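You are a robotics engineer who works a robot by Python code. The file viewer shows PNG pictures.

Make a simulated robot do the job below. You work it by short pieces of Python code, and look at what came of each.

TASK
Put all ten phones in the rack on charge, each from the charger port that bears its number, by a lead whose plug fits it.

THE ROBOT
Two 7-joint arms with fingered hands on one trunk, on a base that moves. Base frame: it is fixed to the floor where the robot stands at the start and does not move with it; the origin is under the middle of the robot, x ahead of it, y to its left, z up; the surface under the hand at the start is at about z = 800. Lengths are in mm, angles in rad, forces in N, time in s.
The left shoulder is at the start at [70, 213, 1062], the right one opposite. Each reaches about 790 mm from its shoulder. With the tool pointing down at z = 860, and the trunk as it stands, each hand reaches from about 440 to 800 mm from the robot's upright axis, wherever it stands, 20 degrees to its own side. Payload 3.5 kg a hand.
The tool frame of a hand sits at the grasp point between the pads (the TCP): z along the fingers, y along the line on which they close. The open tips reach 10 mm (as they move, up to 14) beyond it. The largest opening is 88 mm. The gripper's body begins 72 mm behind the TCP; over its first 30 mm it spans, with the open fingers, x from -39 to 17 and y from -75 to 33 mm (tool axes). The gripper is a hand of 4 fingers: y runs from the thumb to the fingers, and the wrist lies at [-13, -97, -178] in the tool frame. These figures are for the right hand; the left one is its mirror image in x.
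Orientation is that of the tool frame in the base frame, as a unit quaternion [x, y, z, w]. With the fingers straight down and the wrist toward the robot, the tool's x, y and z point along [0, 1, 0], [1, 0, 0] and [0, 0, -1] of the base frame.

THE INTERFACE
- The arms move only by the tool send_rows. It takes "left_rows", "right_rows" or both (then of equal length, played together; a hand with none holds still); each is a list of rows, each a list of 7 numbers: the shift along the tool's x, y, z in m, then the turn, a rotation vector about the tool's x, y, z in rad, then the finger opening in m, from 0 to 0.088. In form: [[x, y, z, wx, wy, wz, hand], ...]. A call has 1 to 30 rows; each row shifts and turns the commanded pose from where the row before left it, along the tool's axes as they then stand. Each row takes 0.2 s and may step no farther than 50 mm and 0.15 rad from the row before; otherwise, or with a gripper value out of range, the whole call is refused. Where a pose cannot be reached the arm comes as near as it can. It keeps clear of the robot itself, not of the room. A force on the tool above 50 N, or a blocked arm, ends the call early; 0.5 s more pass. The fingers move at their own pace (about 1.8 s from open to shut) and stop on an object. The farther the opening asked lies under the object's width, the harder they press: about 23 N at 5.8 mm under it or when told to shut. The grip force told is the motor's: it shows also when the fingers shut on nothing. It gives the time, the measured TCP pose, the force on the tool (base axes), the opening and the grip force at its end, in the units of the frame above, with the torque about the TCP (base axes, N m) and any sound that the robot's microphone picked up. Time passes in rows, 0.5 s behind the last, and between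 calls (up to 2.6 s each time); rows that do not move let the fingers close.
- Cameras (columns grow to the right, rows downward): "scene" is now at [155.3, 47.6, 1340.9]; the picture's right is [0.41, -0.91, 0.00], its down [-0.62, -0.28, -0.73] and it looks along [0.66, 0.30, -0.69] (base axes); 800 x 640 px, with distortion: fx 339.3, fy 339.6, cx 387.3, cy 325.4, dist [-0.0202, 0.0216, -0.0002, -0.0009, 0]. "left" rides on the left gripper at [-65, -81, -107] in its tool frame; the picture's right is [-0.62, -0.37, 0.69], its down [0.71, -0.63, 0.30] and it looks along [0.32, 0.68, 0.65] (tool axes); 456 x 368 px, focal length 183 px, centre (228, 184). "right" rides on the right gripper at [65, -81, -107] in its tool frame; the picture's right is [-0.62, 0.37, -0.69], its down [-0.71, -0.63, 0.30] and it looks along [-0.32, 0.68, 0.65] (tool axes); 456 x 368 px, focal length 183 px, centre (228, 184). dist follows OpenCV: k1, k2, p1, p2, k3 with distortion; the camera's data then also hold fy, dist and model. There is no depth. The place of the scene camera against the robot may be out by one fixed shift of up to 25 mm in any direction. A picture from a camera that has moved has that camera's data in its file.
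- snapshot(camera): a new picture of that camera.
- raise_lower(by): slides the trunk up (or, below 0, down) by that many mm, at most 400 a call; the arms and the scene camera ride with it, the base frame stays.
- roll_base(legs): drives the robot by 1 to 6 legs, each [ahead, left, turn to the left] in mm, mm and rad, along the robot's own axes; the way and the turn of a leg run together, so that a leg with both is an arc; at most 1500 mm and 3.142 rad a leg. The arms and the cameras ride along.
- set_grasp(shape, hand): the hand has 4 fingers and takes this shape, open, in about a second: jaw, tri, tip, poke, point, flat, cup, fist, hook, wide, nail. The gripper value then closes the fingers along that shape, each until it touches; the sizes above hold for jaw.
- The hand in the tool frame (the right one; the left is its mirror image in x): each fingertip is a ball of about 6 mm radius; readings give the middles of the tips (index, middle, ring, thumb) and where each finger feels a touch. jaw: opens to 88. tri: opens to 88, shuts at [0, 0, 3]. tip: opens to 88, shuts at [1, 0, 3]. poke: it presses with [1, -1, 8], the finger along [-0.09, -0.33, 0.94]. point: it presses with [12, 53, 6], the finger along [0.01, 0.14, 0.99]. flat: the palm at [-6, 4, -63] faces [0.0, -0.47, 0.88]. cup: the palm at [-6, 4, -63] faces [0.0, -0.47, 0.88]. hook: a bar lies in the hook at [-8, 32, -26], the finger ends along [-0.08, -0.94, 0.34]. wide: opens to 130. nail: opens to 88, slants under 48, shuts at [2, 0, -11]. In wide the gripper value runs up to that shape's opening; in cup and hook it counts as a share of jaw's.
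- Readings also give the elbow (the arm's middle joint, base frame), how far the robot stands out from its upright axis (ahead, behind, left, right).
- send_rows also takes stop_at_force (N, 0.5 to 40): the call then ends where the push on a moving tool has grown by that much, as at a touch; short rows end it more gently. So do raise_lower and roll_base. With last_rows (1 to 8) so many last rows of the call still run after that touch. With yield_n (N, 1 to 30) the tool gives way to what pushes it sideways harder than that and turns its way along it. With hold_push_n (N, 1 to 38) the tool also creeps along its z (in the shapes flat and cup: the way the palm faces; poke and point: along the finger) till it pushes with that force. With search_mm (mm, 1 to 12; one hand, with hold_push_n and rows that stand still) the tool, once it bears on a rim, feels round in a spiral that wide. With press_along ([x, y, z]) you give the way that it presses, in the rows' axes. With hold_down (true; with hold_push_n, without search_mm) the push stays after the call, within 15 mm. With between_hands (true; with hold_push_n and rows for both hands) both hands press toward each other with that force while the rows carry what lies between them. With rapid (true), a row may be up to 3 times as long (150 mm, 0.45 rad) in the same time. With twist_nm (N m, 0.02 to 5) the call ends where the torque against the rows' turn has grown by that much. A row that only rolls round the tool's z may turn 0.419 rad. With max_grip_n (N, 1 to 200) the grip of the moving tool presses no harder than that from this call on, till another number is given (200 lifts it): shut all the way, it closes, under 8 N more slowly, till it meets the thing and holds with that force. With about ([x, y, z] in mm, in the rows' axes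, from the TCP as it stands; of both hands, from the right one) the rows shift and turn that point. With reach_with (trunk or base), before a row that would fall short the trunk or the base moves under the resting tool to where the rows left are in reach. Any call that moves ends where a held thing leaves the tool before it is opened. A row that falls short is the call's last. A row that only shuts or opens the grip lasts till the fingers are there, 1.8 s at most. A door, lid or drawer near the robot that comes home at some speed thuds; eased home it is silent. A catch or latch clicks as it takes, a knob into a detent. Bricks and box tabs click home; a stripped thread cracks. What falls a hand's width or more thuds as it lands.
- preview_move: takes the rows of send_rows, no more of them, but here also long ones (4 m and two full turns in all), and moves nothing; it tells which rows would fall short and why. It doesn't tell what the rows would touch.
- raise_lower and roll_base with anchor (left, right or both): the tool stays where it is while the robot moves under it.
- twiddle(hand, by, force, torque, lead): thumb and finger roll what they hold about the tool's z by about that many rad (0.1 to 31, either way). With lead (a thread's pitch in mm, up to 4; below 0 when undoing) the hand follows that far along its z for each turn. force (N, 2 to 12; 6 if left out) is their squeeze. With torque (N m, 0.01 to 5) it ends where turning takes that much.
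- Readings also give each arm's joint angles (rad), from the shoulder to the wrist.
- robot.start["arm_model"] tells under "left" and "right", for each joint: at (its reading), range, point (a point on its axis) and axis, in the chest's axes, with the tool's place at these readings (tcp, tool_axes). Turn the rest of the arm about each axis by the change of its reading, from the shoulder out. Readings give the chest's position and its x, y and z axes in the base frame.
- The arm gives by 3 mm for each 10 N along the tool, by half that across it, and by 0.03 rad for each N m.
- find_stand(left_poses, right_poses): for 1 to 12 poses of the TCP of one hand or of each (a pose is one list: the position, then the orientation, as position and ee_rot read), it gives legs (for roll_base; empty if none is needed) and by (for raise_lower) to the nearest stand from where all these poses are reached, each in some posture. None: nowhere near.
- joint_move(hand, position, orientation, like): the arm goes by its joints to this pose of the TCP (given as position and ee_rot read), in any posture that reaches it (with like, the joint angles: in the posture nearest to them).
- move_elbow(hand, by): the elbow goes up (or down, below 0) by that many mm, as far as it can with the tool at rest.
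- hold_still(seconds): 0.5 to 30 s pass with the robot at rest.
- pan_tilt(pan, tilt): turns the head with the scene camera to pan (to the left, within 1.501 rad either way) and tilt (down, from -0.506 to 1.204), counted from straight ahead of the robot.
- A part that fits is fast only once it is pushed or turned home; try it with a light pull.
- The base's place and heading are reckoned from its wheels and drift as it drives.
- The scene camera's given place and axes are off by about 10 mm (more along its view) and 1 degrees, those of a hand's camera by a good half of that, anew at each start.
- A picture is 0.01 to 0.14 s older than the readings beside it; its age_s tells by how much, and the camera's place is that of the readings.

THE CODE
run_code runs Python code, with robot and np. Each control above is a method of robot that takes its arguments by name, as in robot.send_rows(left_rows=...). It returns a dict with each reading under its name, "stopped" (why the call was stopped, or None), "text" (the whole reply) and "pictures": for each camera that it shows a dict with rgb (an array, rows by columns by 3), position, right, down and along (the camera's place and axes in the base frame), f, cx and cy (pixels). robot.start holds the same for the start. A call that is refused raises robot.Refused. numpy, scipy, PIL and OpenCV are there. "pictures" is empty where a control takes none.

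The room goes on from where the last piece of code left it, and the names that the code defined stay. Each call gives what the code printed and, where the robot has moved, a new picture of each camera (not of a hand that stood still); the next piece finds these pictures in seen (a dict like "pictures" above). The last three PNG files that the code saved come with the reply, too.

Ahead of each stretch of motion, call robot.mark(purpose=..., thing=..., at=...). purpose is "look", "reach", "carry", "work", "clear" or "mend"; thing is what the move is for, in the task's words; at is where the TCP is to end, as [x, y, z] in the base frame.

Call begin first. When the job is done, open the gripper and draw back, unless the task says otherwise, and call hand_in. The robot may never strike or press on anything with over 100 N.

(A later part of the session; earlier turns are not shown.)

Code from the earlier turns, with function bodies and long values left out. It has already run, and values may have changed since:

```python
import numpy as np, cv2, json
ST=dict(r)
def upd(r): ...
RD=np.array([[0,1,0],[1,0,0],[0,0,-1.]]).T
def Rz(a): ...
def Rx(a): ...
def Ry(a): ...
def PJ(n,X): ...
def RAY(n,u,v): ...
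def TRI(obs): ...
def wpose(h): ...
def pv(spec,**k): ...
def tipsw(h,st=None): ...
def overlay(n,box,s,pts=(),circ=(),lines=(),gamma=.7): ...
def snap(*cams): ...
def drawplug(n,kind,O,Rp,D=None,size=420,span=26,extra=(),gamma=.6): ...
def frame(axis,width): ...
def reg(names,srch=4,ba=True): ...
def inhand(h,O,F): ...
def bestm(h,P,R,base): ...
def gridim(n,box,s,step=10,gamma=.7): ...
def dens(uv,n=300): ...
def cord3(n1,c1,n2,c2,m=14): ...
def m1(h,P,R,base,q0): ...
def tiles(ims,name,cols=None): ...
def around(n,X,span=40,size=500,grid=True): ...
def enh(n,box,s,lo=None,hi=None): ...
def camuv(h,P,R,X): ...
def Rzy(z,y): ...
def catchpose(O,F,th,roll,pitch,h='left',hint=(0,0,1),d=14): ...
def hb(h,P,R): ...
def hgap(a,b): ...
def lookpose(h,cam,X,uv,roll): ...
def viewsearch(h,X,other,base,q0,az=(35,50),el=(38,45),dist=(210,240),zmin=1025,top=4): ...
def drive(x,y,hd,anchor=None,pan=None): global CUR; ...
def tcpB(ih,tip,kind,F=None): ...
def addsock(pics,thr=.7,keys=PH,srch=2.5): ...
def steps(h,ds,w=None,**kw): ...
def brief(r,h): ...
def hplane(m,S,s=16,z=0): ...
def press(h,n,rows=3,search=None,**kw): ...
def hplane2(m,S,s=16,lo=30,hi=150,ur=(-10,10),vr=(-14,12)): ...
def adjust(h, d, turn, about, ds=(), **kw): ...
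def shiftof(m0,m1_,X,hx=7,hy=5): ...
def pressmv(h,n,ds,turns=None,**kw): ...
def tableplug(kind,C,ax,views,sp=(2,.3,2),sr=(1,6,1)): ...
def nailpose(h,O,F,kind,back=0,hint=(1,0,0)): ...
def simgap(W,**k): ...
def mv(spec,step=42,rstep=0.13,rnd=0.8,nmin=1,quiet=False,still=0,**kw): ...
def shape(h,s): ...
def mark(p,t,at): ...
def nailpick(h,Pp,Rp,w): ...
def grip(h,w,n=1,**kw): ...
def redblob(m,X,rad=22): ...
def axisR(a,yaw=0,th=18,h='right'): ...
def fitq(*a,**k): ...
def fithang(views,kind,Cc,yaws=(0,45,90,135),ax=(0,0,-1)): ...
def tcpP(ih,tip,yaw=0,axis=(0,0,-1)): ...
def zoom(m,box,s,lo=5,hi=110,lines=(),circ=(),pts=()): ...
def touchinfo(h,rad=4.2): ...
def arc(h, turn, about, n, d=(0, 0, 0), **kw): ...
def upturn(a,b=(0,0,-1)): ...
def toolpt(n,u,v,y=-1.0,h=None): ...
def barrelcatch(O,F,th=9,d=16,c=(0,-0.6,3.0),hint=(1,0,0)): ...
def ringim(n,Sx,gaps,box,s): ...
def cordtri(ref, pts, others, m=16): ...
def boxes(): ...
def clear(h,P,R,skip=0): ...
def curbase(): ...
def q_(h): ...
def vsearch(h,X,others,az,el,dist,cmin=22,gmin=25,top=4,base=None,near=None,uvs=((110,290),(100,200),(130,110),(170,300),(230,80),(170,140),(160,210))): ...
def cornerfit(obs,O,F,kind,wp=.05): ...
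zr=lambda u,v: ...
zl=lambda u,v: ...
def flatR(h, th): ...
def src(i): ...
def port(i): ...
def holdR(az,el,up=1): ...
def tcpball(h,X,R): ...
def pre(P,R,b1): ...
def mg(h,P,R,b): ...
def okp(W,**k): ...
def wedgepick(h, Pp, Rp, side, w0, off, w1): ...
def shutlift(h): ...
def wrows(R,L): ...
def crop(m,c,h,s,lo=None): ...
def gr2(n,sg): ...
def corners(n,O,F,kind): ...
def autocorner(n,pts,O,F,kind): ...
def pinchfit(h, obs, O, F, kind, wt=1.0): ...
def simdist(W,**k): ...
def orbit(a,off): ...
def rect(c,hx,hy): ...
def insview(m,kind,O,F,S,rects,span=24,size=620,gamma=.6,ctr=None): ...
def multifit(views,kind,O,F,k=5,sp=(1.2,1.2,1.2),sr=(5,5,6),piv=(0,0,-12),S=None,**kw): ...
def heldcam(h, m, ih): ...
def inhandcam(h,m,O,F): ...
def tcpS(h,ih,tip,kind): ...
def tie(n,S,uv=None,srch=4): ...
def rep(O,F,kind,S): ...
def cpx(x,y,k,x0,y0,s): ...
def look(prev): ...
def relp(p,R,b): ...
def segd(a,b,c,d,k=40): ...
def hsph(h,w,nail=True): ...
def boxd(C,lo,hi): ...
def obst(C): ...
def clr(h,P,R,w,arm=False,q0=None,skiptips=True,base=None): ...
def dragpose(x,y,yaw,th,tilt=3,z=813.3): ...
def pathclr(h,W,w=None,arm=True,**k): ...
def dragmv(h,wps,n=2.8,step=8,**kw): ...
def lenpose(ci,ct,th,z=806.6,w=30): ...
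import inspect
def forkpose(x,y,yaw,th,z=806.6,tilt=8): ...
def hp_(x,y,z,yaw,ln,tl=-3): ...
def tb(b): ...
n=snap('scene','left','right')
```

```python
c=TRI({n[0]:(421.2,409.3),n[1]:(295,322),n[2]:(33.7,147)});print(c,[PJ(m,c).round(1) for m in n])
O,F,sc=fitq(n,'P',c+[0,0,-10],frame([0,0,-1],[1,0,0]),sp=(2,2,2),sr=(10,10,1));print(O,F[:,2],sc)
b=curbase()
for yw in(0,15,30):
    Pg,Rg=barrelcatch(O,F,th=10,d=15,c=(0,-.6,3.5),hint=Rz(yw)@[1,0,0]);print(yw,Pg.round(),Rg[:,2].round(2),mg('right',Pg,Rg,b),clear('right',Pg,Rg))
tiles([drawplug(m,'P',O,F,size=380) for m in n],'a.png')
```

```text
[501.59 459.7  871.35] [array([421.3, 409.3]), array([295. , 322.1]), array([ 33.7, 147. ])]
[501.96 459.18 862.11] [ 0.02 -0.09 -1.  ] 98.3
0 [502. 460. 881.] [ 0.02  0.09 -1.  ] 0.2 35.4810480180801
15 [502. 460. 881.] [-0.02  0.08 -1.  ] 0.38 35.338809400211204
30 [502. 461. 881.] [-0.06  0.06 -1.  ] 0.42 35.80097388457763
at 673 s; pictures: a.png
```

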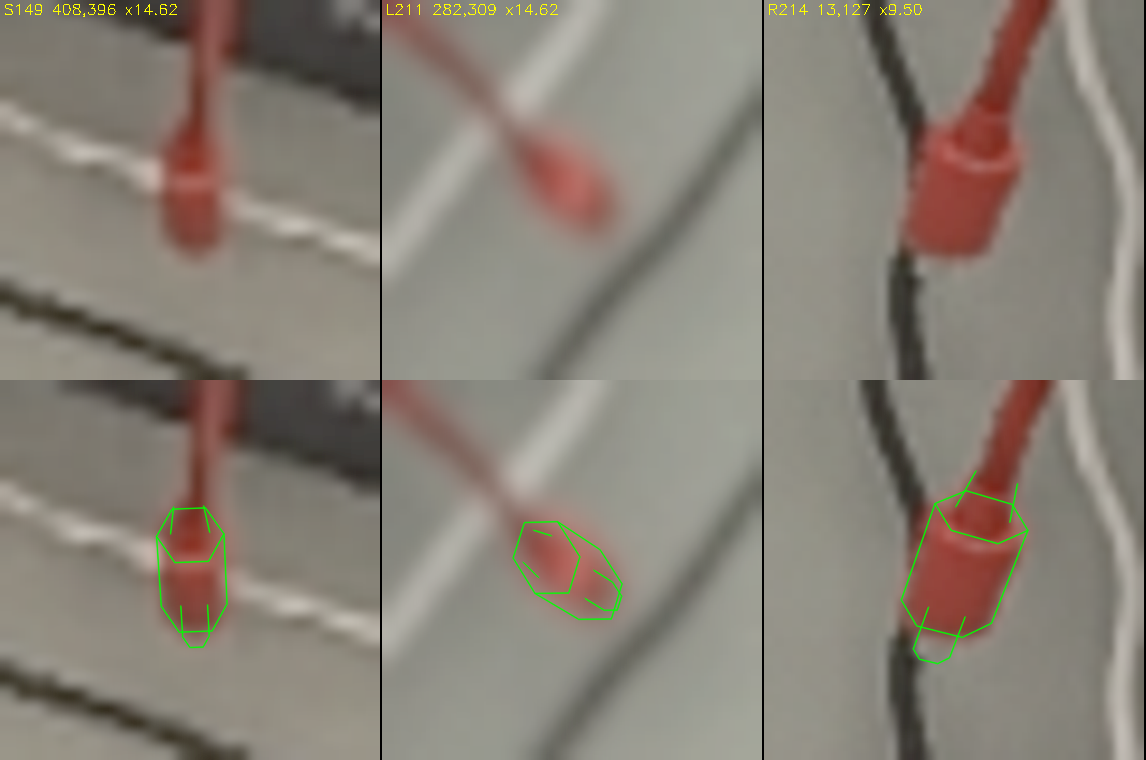

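```python
Pg,Rg=barrelcatch(O,F,th=10,d=14,c=(0,-.6,3.8),hint=Rz(20)@[1,0,0])
mark('reach','barrel plug of the red lead',Pg);shape('right','tri')
W={'right':[(np.array([535,350,965.]),Rz(25)@Ry(-5)@RD@Ry(8),60),(Pg+Rg@[-50,0,-22],Rg,34),(Pg+Rg@[-26,0,-4],Rg,26,14)]}
simgap(W,step=30)
if okp(W,step=28):
    r=mv(W,step=28,still=3);n=snap('scene','left','right');reg(n);print(ST['right_fingertips'])
    O,F,sc=fitq([n[0],n[2]],'P',O,F,sp=(2,2,2),sr=(6,6,1));print(O,F[:,2],sc);ih=inhand('right',O,F)
    tiles([drawplug(m,'P',O,F,size=420,span=36) for m in n],'a.png')
```

```text
gaps [148, 137, 129, 126, 127, 115, 106, 103, 104, 106, 108]
right [513.  438.7 882.2] F [0.6, 0.5, -0.3] w 23.5 g 0.1 t 678.0  ['right_mean force: [-0.17, 0.2, 0.13]']
   err [1.7 3.  0.5] [-0.1  0.1 -0.3] q [1.9, 0.2, 0.9, 2.1, 1.0, 0.7, 0.3]
snap ['S150', 'L212', 'R215']
{'S150': (15, array([-0.1,  0. ,  0. , -0.2, -0.8, -0.3])), 'L212': (4, array([-0.1,  0.1, -0. , -0.2, -0.1,  0.2])), 'R215': (7, array([ 0.6,  0.9, -0.2, -0.6,  0.2, -0.6]))}
[[6.5, 17.7, 2.9], [-6.8, 15.0, 2.3], [-20.9, -6.4, -46.9], [1.1, -12.9, 2.1]]
[500.71 462.38 861.78] [-0.01 -0.07 -1.  ] 75.8
in hand right [24.96 -3.63 22.47] axis [-0.14 -0.02  0.99] width [-0.34  0.94 -0.03]
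at 678 s; pictures: scene, right, a.png
```

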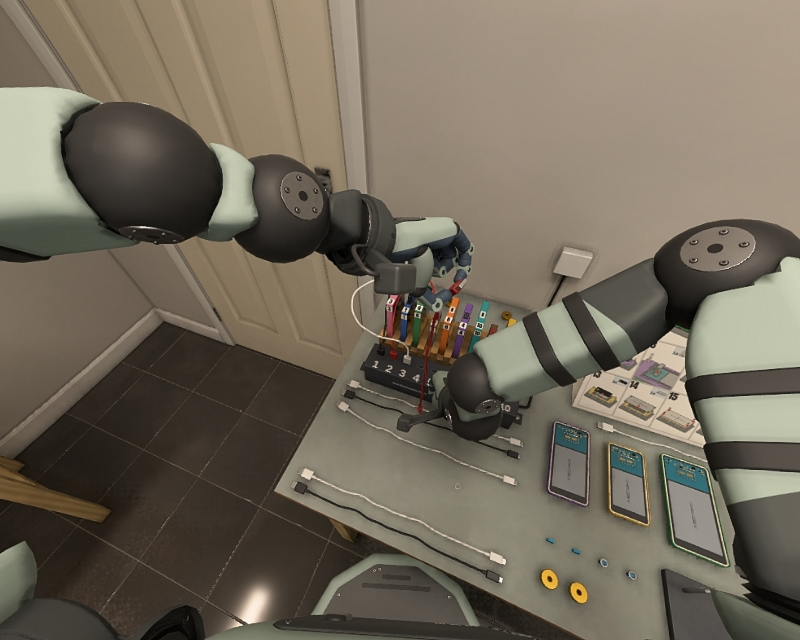

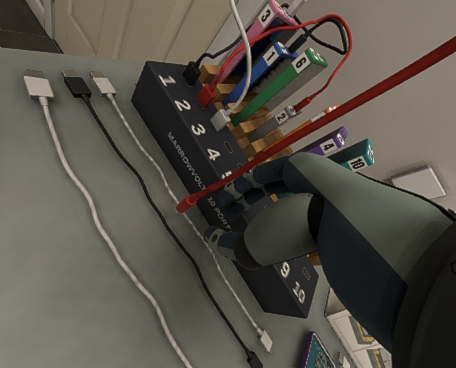

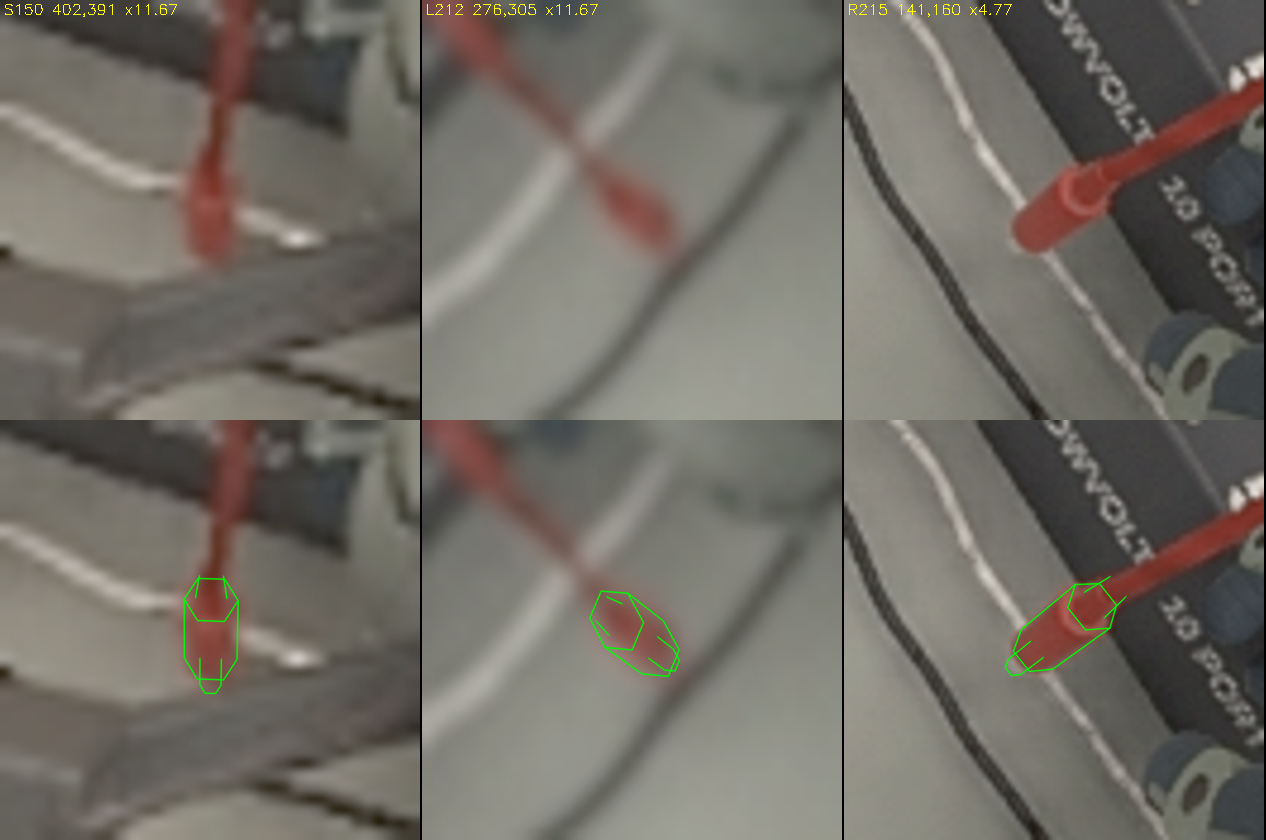

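```python
def onaxis(m,uv,O,a):
    o,d=RAY(m,*uv);d=d/np.linalg.norm(d);t=np.linalg.lstsq(np.c_[d,-a],O-o,rcond=None)[0];return t[1],np.linalg.norm(o+t[0]*d-O-t[1]*a)
print(onaxis(n[2],(191.9,199.9),O,F[:,2]),onaxis(n[2],(180.8,208.6),O,F[:,2]),onaxis('R214',(34.9,142),np.array([501.96,459.18,862.11]),np.array([.02,-.09,-1])))
Pg,Rg=barrelcatch(O,F,th=10,d=13,c=(0,1.,3.),hint=Rz(20)@[1,0,0])
r=mv({'right':[(Pg+Rg@[-10,0,-.5],Rg,24),(Pg,Rg,22,6)]},step=9,still=2);n=snap('scene','left','right');reg(n);print(ST['right_fingertips'])
O,F,sc=fitq([n[0],n[2]],'P',O,F,sp=(1.5,1.5,1.5),sr=(5,5,1));print(O,F[:,2],sc);ih=inhand('right',O,F);print(ih[0]-13*ih[1][:,2])
T=tipsw('right');tiles([drawplug(m,'P',O,F,size=460,span=26,extra=[(T[i],5.5) for i in(0,1,3)]) for m in n],'a.png')
```

```text
(np.float64(-18.18733050202294), np.float64(0.06495128734017977)) (np.float64(1.271522500758736), np.float64(0.13373272905500547)) (np.float64(-18.29235633968239), np.float64(0.6597451793448545))
right [500.  461.8 877.2] F [-1.1, 0.9, 0.5] w 22.7 g 0.1 t 679.4  ['right_mean force: [-0.13, -0.38, 0.02]']
   err [-0.3 -1.9 -1.3] [-0.  -0.1  0. ] q [1.8, 0.1, 0.9, 2.1, 1.0, 0.7, 0.3]
snap ['S151', 'L213', 'R216']
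{'S151': (14, array([-0.1, -0. ,  0. , -0.2, -0.9, -0.1])), 'L213': (4, array([-0.1,  0.1, -0.1, -0.4, -0.1,  0.2])), 'R216': (8, array([ 0.5,  0.7,  0.4, -0.4,  0.1,  0. ]))}
[[6.9, 17.3, 2.9], [-6.9, 17.5, 2.5], [-21.2, -6.4, -46.5], [0.4, -18.1, 3.1]]
[500.15 465.78 860.99] [-0.02 -0.08 -1.  ] 35.2
in hand right [ 2.1   1.91 16.24] axis [-0.18 -0.01  0.98] width [-0.34  0.94 -0.05]
[4.46 2.09 3.46]
at 680 s; pictures: scene, right, a.png
```

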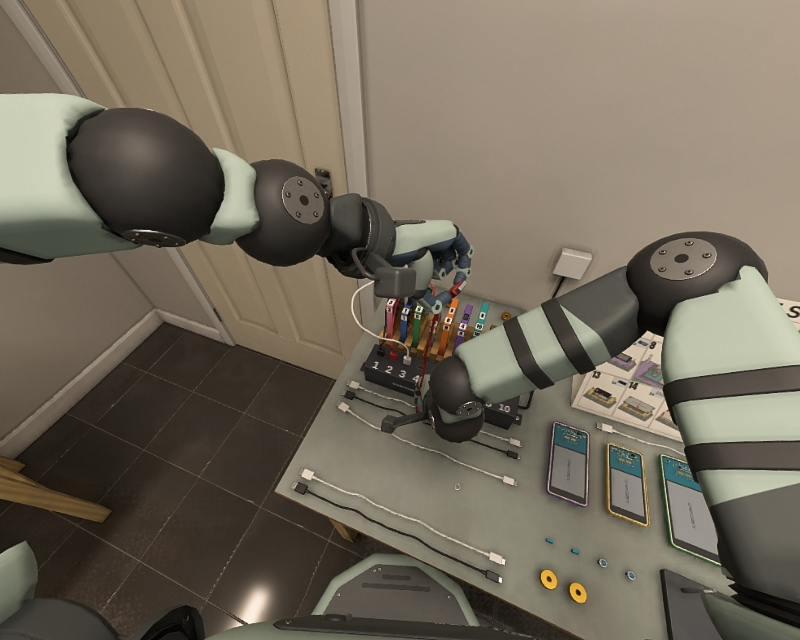

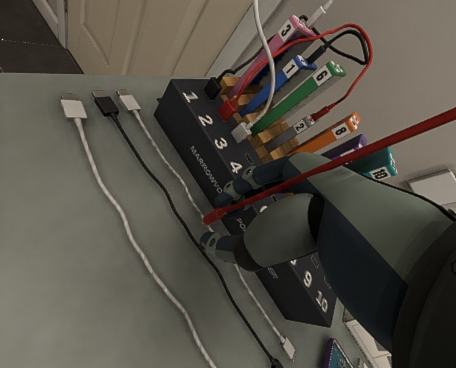

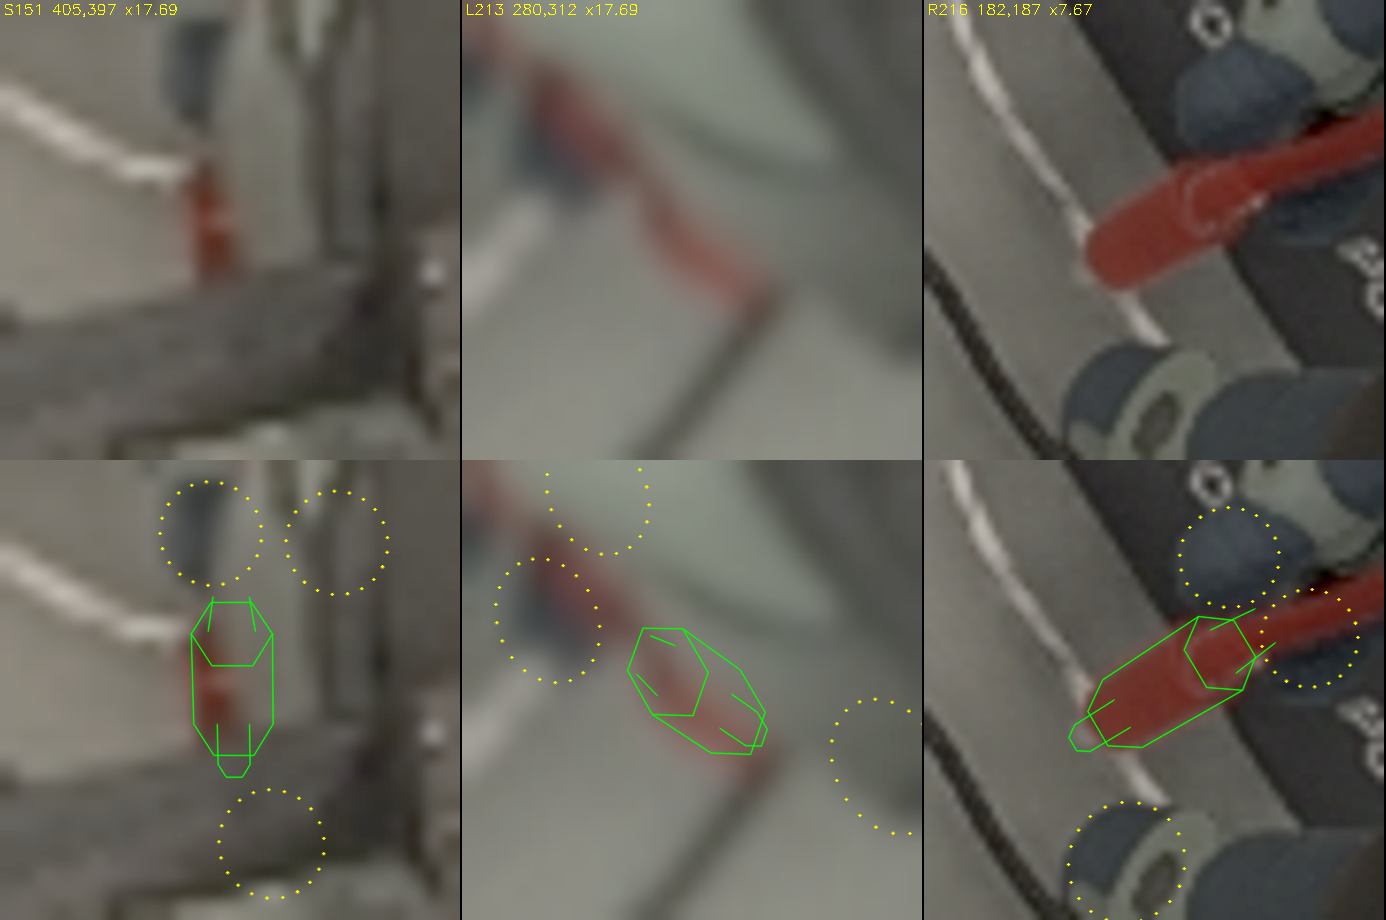

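```python
O1=np.array([500.3,463.4,861.0]);Pg,Rg=barrelcatch(O1,F,th=15,d=13,c=(0,1.,3.),hint=Rz(20)@[1,0,0]);P,R=wpose('right');print(R.T@(Pg-P))
r=mv({'right':[(Pg,Rg,17)]},step=4,rstep=.04,still=3);n=snap('scene','left','right');reg(n);print(ST['right_fingertips'])
O,F,sc=fitq(n,'P',O1,F,sp=(1.5,1.5,1.5),sr=(5,5,1));print(O,F[:,2],sc);ih=inhand('right',O,F);print(ih[0]-13*ih[1][:,2])
T=tipsw('right');tiles([drawplug(m,'P',O,F,size=460,span=26,extra=[(T[i],5.5) for i in(0,1,3)]) for m in n],'a.png')
```

```text
[1.95 0.46 0.21]
right [499.7 463.4 877.1] F [-0.6, 0.0, -0.5] w 14.8 g 0.1 t 681.0  ['right_mean force: [0.27, 0.02, -0.07]']
   err [-0.9 -0.6  0.8] [-0.3  0.1  0.1] q [1.8, 0.2, 0.9, 2.1, 0.9, 0.7, 0.2]
snap ['S152', 'L214', 'R217']
{'S152': (15, array([-0.1, -0. ,  0. , -0.2, -1. , -0.1])), 'L214': (4, array([-0.1,  0.2, -0.1, -0.4, -0.2,  0.3])), 'R217': (8, array([ 0.6,  0.7,  0.2, -0.5,  0.5,  0. ]))}
[[8.1, 13.6, 3.3], [-7.4, 13.2, 4.1], [-21.2, -6.4, -46.5], [-0.3, -15.0, 2.7]]
[500.53 465.83 860.89] [-0.   -0.07 -1.  ] 36.1
in hand right [-1.22  2.37 16.19] axis [-0.25  0.02  0.97] width [-0.33  0.94 -0.11]
[2.08 2.11 3.62]
at 681 s; pictures: scene, right, a.png
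```

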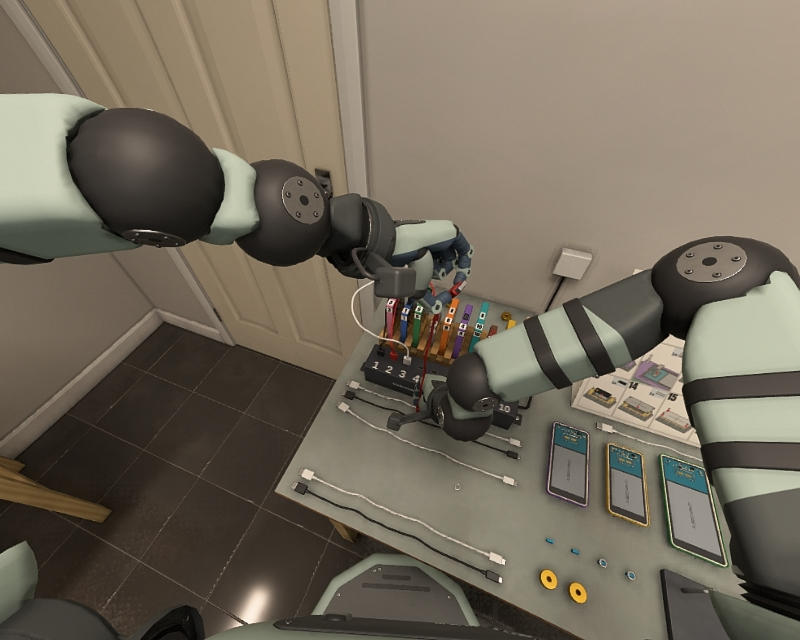

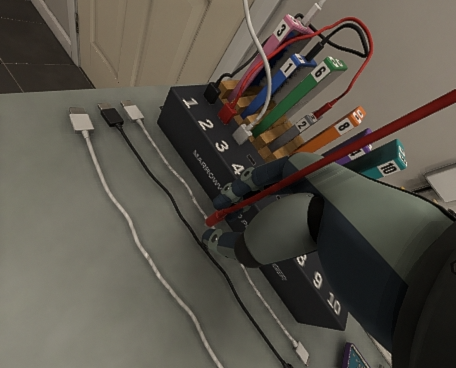

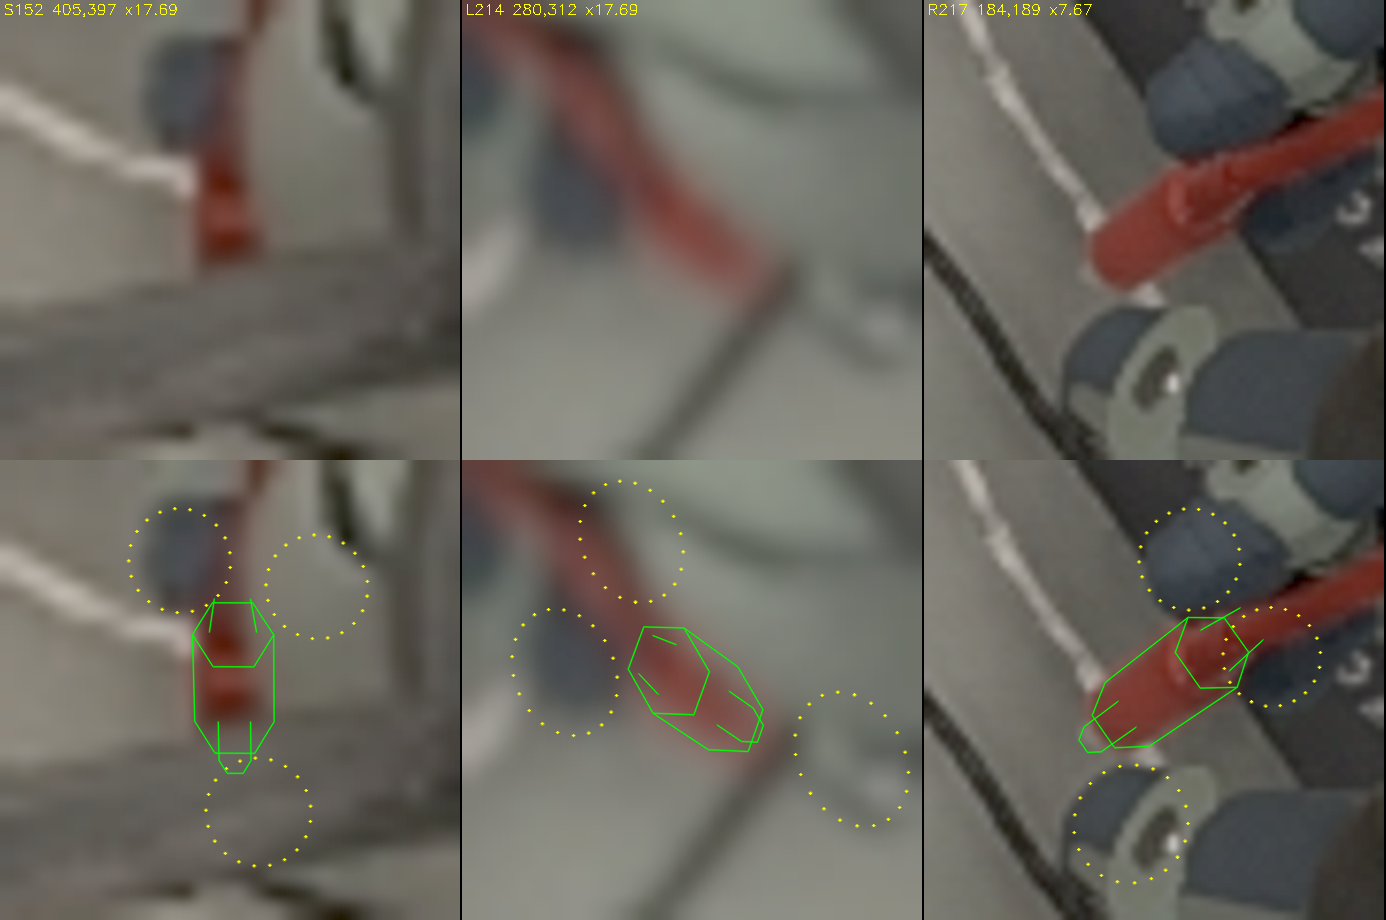

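```python
P,R=wpose('right');r=steps('right',[R@[1.5,.5,0],[0,0,0]],w=14);r=grip('right',0,3,max_grip_n=7)
n=snap('scene','left','right');reg(n);print(ST['right_fingertips'])
O,F,sc=fitq(n,'P',O,F,sp=(1.5,1.5,1.5),sr=(5,5,1));print(O,F[:,2],sc);ih=inhand('right',O,F);print(ih[0]-13*ih[1][:,2])
T=tipsw('right');tiles([drawplug(m,'P',O,F,size=460,span=26,extra=[(T[i],5.5) for i in(0,1,3)]) for m in n],'a.png')
```

```text
right [498.9 466.2 878.6] F [0.3, -0.3, -0.2] w 12.9 g 0.0 t 681.6  []
   moved [-0.68  2.65  1.49]
right [498.9 466.2 878.6] F [0.9, 0.9, -0.6] w 0.0 g 4.6 t 683.3  ['right_mean force: [0.04, 0.1, 0.25]', 'right_touch: [[4.1, 5.7, 3.4], [-2.7, 4.1, 5.6], -, [1.1, -2.3, 2.9]]']
   tips [[7.4, 7.7, 4.3], [-7.3, 6.0, 3.1], [-21.4, -5.5, -49.2], [0.0, -5.4, 2.3]]
snap ['S153', 'L215', 'R218']
{'S153': (14, array([-0.1, -0. ,  0. , -0.1, -1.1, -0. ])), 'L215': (4, array([-0.2,  0.2, -0.1, -0.4, -0.2,  0.3])), 'R218': (9, array([ 0.7,  1.4,  0.4, -1.3,  0.7, -0.3]))}
[[7.4, 7.7, 4.3], [-7.3, 6.0, 3.1], [-21.4, -5.5, -49.2], [0.0, -5.4, 2.3]]
[500.91 465.87 861.09] [-0.01 -0.08 -1.  ] 7.5
in hand right [-3.9   2.35 16.51] axis [-0.26  0.01  0.97] width [-0.33  0.94 -0.1 ]
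[-0.5   2.2   3.96]
at 683 s; pictures: scene, right, a.png
```

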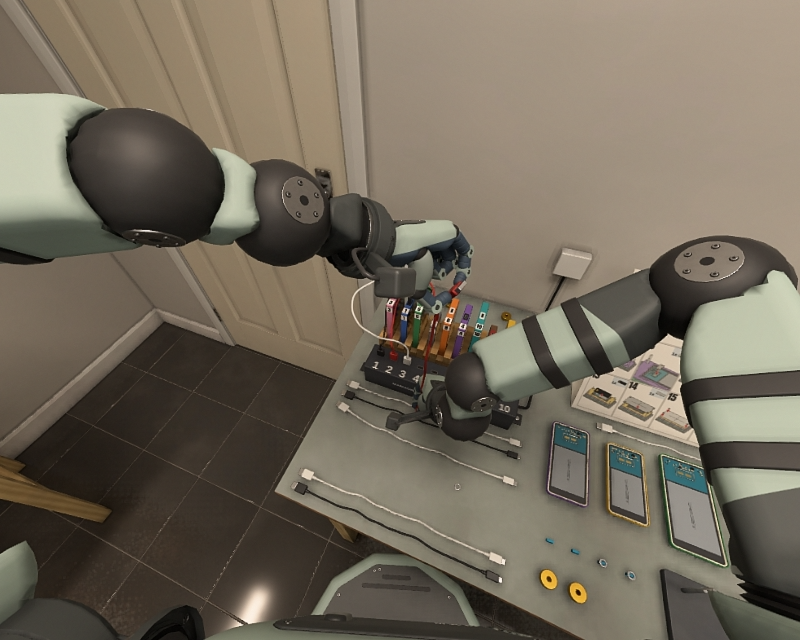

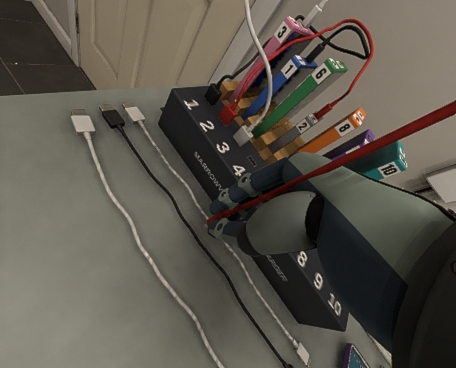

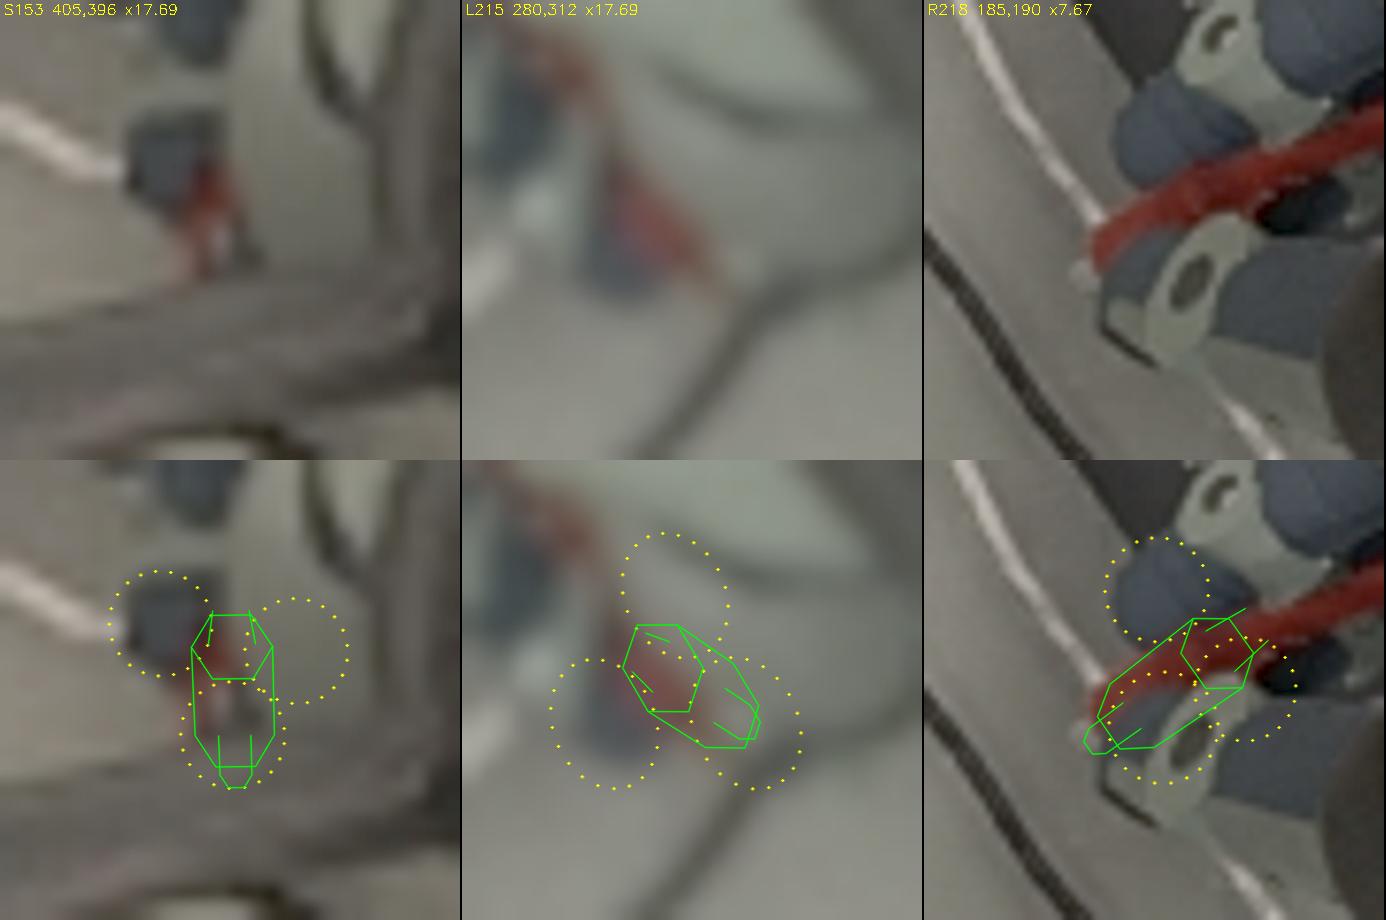

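```python
b=curbase();Pr=np.array([540,420,1172.]);Rr=Rz(62)@Rx(-12)@RD;Pl=np.array([503,468,950.]);Rl=Rz(-40)@Rx(-42)@RD
print(mg('right',Pr,Rr,b),mg('left',Pl,Rl,b),hgap(('left',Pl,Rl),('right',Pr,Rr)))
W={'right':[(np.array([508,400,950.]),Rz(28)@Rx(8)@RD,0),(np.array([545,365,1070.]),Rz(45)@RD,0),(Pr,Rr,0)],
   'left':[(np.array([478,540,1160.]),Rz(-28)@Rx(-32)@Ry(-10)@RD,0),(np.array([485,555,1040.]),Rz(-36)@Rx(-40)@RD,0),(Pl,Rl,0)]}
simgap(W,step=30);simdist(W,step=30);pv(W,step=30)
```

```text
0.38 0.87 135.60340403825143
gaps [101, 103, 125, 130, 130, 133, 129, 131, 126, 118, 122, 133, 136]
dist [314, 284, 263, 248, 225, 199, 189, 191, 187, 179, 187, 212, 231]
13 rows: ['every row is in reach']
at 683 s; pictures: scene
```

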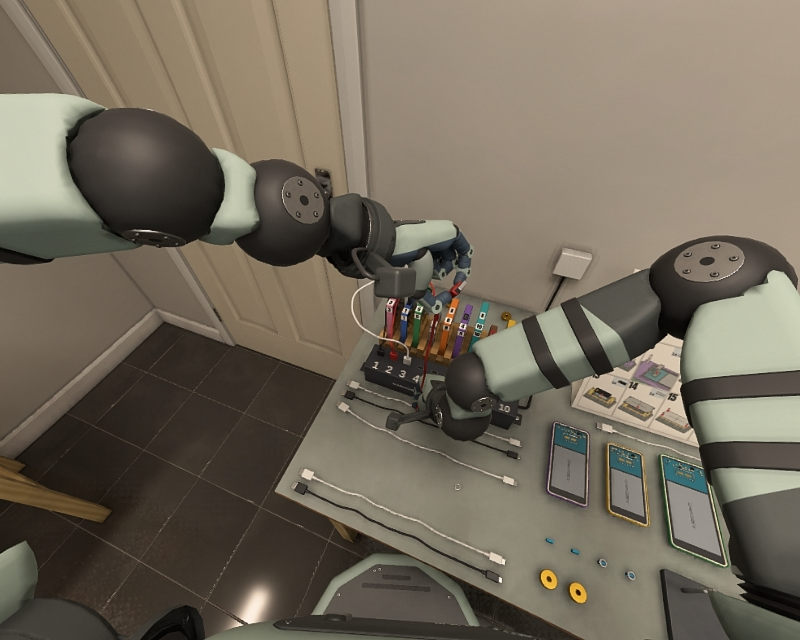

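```python
Pl=np.array([462,468,955.]);Rl=Ry(-30)@Rz(-85)@RD
print(mg('left',Pl,Rl,b),hgap(('left',Pl,Rl),('right',Pr,Rr)))
W={'right':[(np.array([515,410,950.]),Rz(28)@Rx(8)@RD,0),(np.array([552,385,1070.]),Rz(45)@RD,0),(Pr,Rr,0)],
   'left':[(np.array([465,525,1165.]),Ry(-18)@Rz(-42)@Rx(-18)@RD,0),(np.array([450,535,1050.]),Ry(-26)@Rz(-68)@Rx(-8)@RD,0),(Pl,Rl,0)]}
simgap(W,step=30);simdist(W,step=30);pv(W,step=30)
```

```text
0.28 135.23077299415488
gaps [100, 94, 102, 111, 105, 92, 79, 87, 95, 106, 105, 108, 126, 136]
dist [316, 289, 267, 250, 230, 204, 182, 174, 175, 174, 175, 190, 217, 236]
14 rows: ['every row is in reach']
at 683 s; pictures: scene
```

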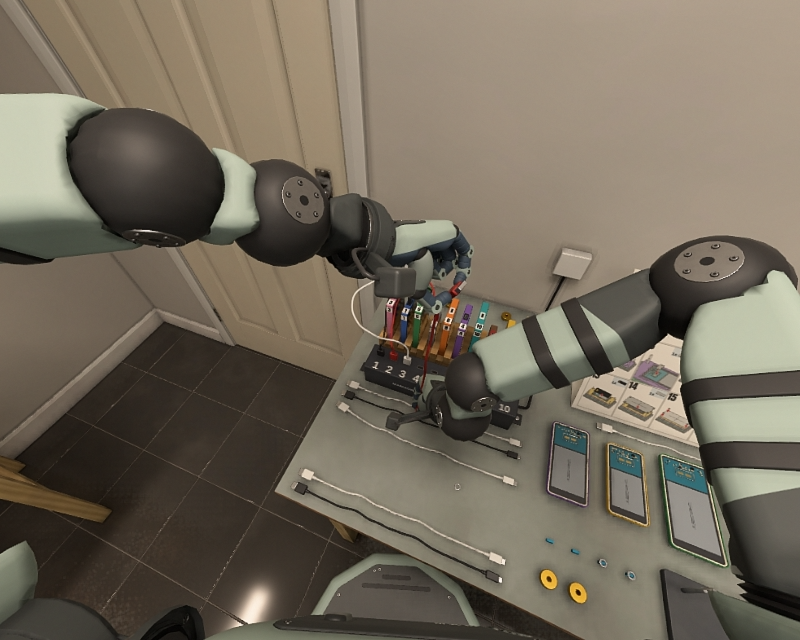

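```python
mark('carry','red lead for phone 5',Pl);r=mv(W,step=30)
n=snap('scene','left','right');reg(n);print(ST['right_fingertips'])
tiles([around(n[0],np.array([510,440,1070.]),160,700,False),crop(n[2],(214,218),26,13)],'a.png')
```

```text
right [ 541.3  419.3 1171.8] F [-1.0, 0.4, 0.5] w 0.0 g 6.9 t 687.2  ['right_touch: [[5.5, 7.8, 2.8], [-3.6, 6.2, 2.0], -, [-0.7, 1.0, 2.9]]']
   err [ 1.7 -0.9 -0.2] [ 0.2  0.1 -0.1] q [2.6, 0.6, 1.1, 2.1, 0.9, -0.2, -0.7]
left [462.  468.8 955.2] F [0.8, 0.8, -0.1] w 10.7 g 3.1 t 687.2  ['left_touch: [[-2.0, 6.4, -8.9], -, -, [-2.6, -8.6, -10.5]]']
   err [0.1 1.1 0.3] [0.1 0.2 0. ] q [1.8, 0.6, 1.0, 2.2, 0.3, 0.3, -2.2]
snap ['S154', 'L216', 'R219']
{'S154': (18, array([-0.2,  0. ,  0.1, -0.1, -1.1,  0.2])), 'L216': (11, array([-0.1,  0.2,  0.2, -0.5, -0.1, -0.8])), 'R219': (12, array([-0.3,  0.4,  0.2, -0.3, -0.1, -0.1]))}
[[7.8, 8.4, 3.6], [-7.8, 3.0, 1.2], [-21.2, -2.9, -54.8], [-2.0, -3.9, 1.6]]
at 687 s; pictures: scene, right, left, a.png
```

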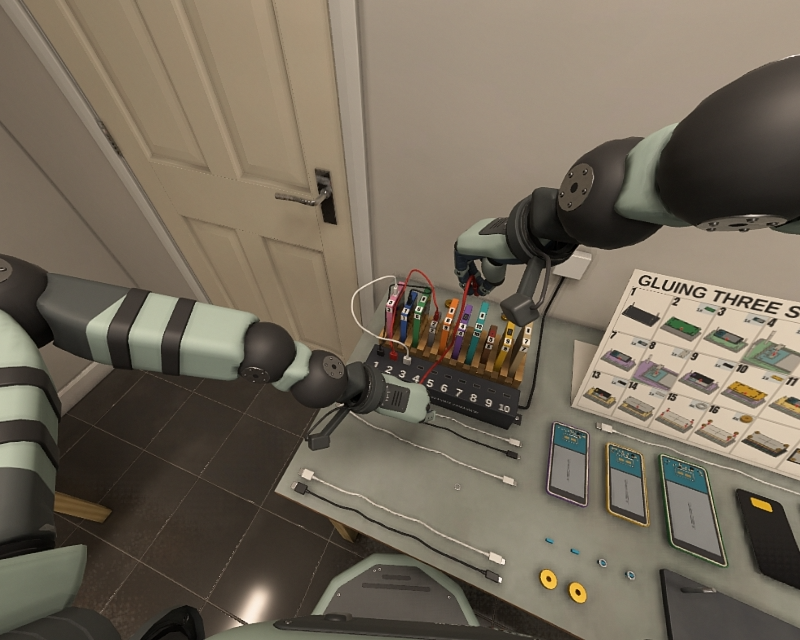

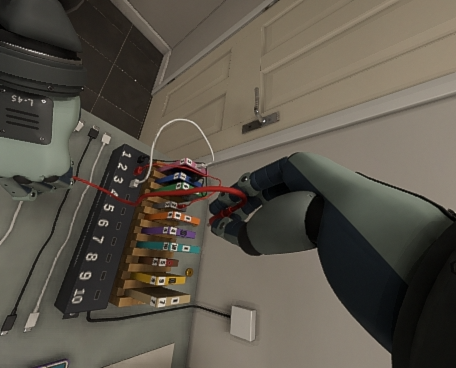

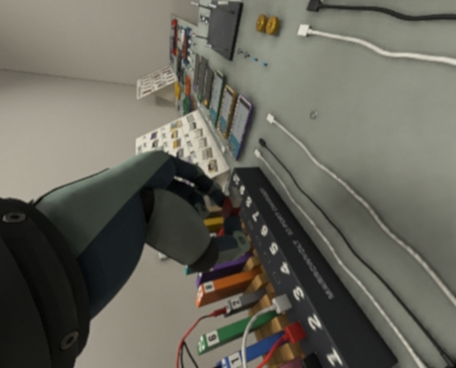

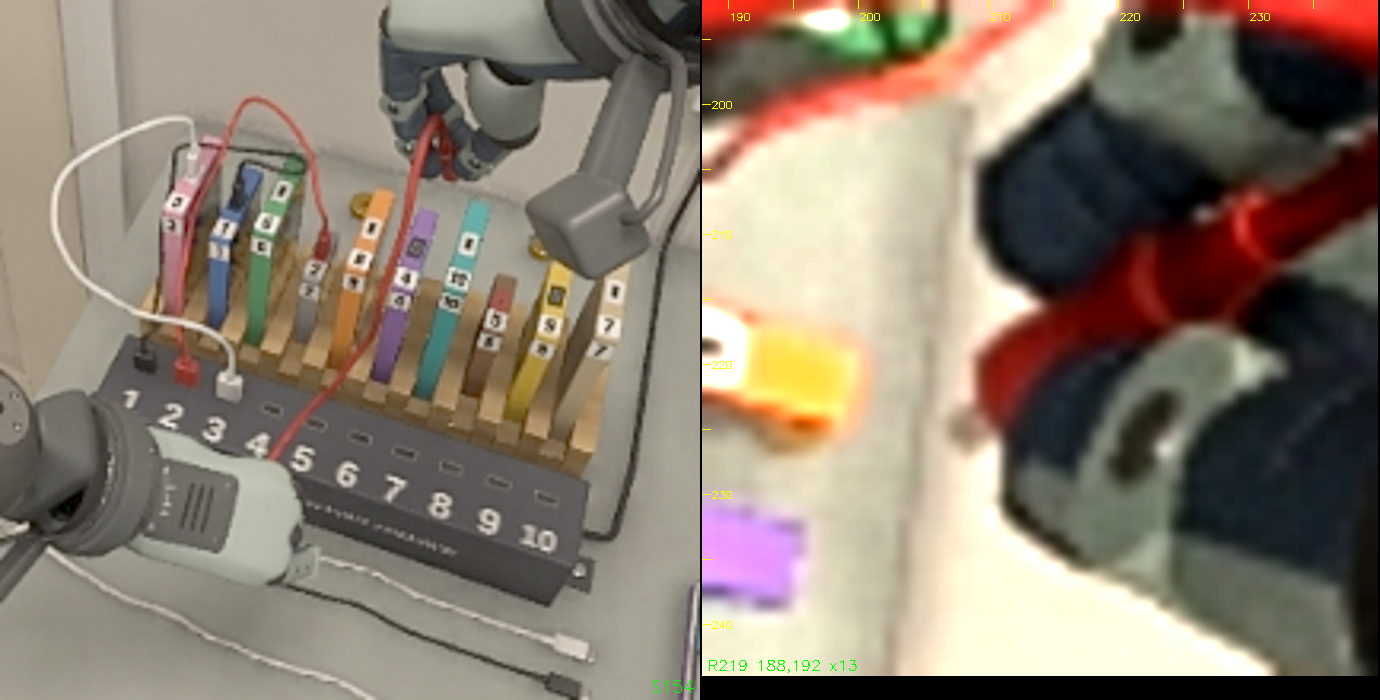

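```python
r=grip('right',0,2,max_grip_n=3.5)
n=snap('scene','right');print(ST['right_fingertips'],ST['right_touch'])
tiles([crop(n[0],(471,283),16,21),crop(n[1],(214,218),26,13)],'a.png')
```

```text
right [ 541.5  419.6 1171.5] F [1.1, 0.1, -0.4] w 1.5 g 3.2 t 688.1  ['right_mean force: [-0.17, -0.2, 0.04]', 'right_touch: [[4.7, 7.5, 3.5], [-2.5, 4.7, 3.1], -, [-0.2, -0.1, 1.6]]']
   tips [[8.8, 7.7, 3.8], [-7.4, 3.4, 1.8], [-20.9, -5.3, -53.1], [-1.0, -4.8, 2.7]]
snap ['S155', 'R220']
[[8.8, 7.7, 3.8], [-7.4, 3.4, 1.8], [-20.9, -5.3, -53.1], [-1.0, -4.8, 2.7]] [[4.7, 7.5, 3.5], [-2.5, 4.7, 3.1], None, [-0.2, -0.1, 1.6]]
at 688 s; pictures: scene, a.png
```

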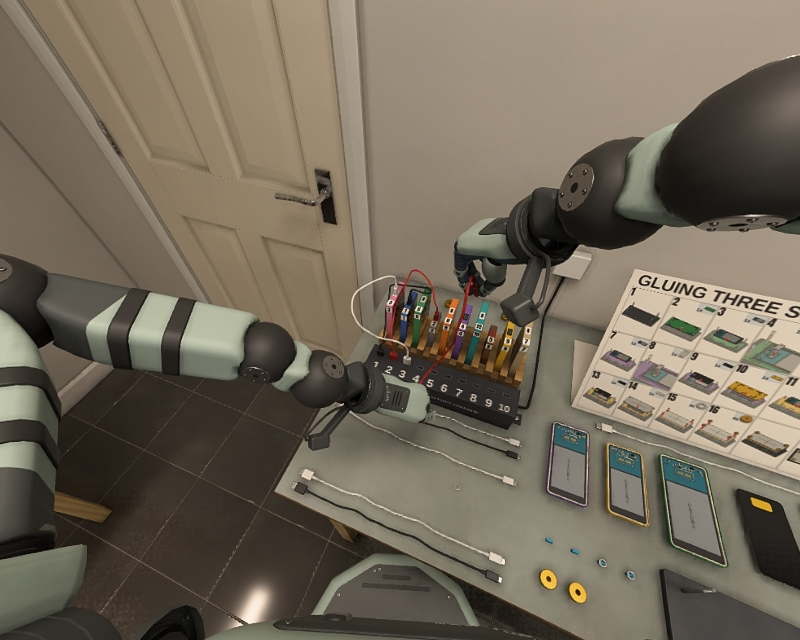

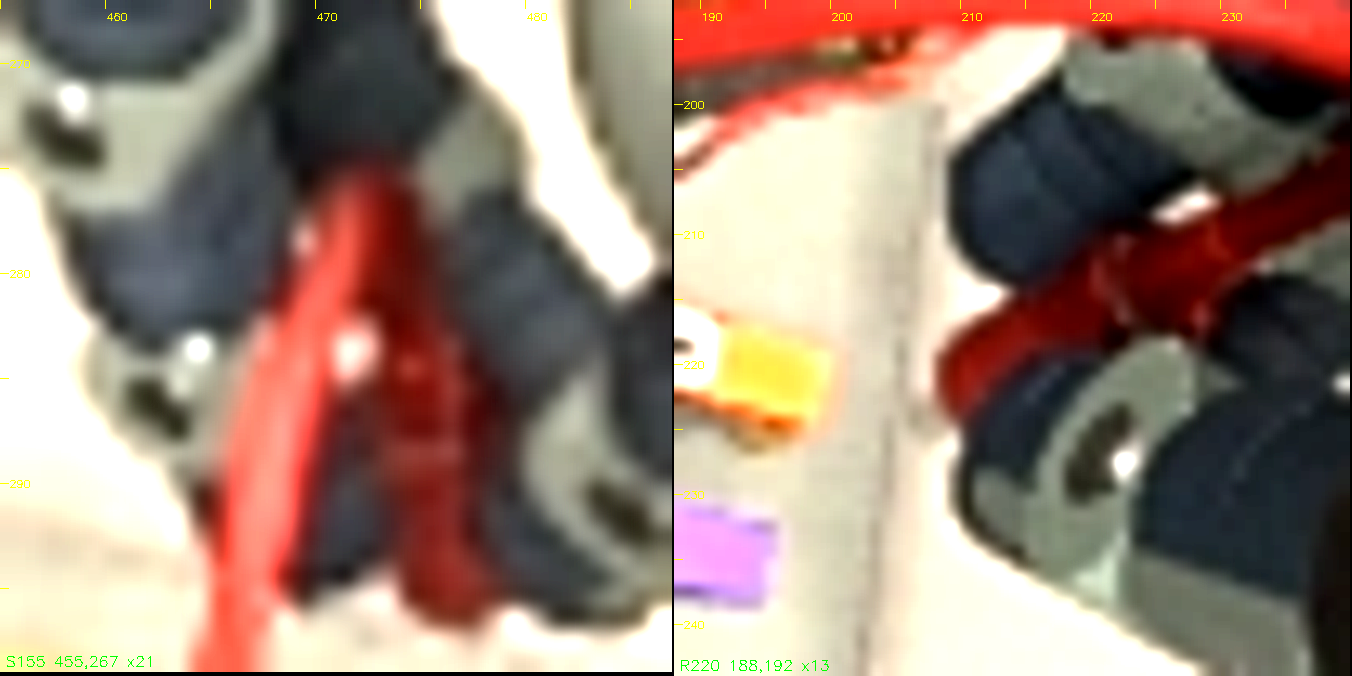

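```python
mark('reach','charger plug for port 5',[490,455,897]);shape('left','tip')
P,R=wpose('left');r=mv({'left':[(P+[-8,22,-4],R,50)]},step=10,still=8)
n=snap('scene','left','right');reg(n);print(ST['right_fingertips'])
tiles([around(m,np.array([495,445,890.]),50,560) for m in n],'a.png')
```

```text
left [453.8 490.9 951.4] F [-0.9, -0.5, 0.9] w 49.2 g 0.0 t 691.4  ['left_mean force: [-0.07, 0.07, 0.14]']
   err [ 1.5 -0.9  0. ] [-0.1 -0.   0.1] q [1.8, 0.7, 1.0, 2.3, 0.3, 0.2, -2.3]
snap ['S156', 'L217', 'R221']
{'S156': (20, array([-0.2, -0. ,  0. , -0.2, -1.1,  0.2])), 'L217': (12, array([ 0.1,  0.3,  0.6, -0.3,  0.4,  0.5])), 'R221': (12, array([-0.4,  0.3,  0.2, -0.4, -0.1,  0. ]))}
[[8.8, 7.7, 3.8], [-7.4, 3.4, 1.8], [-21.0, -5.3, -52.0], [-1.0, -4.8, 2.7]]
at 692 s; pictures: scene, left, a.png
```

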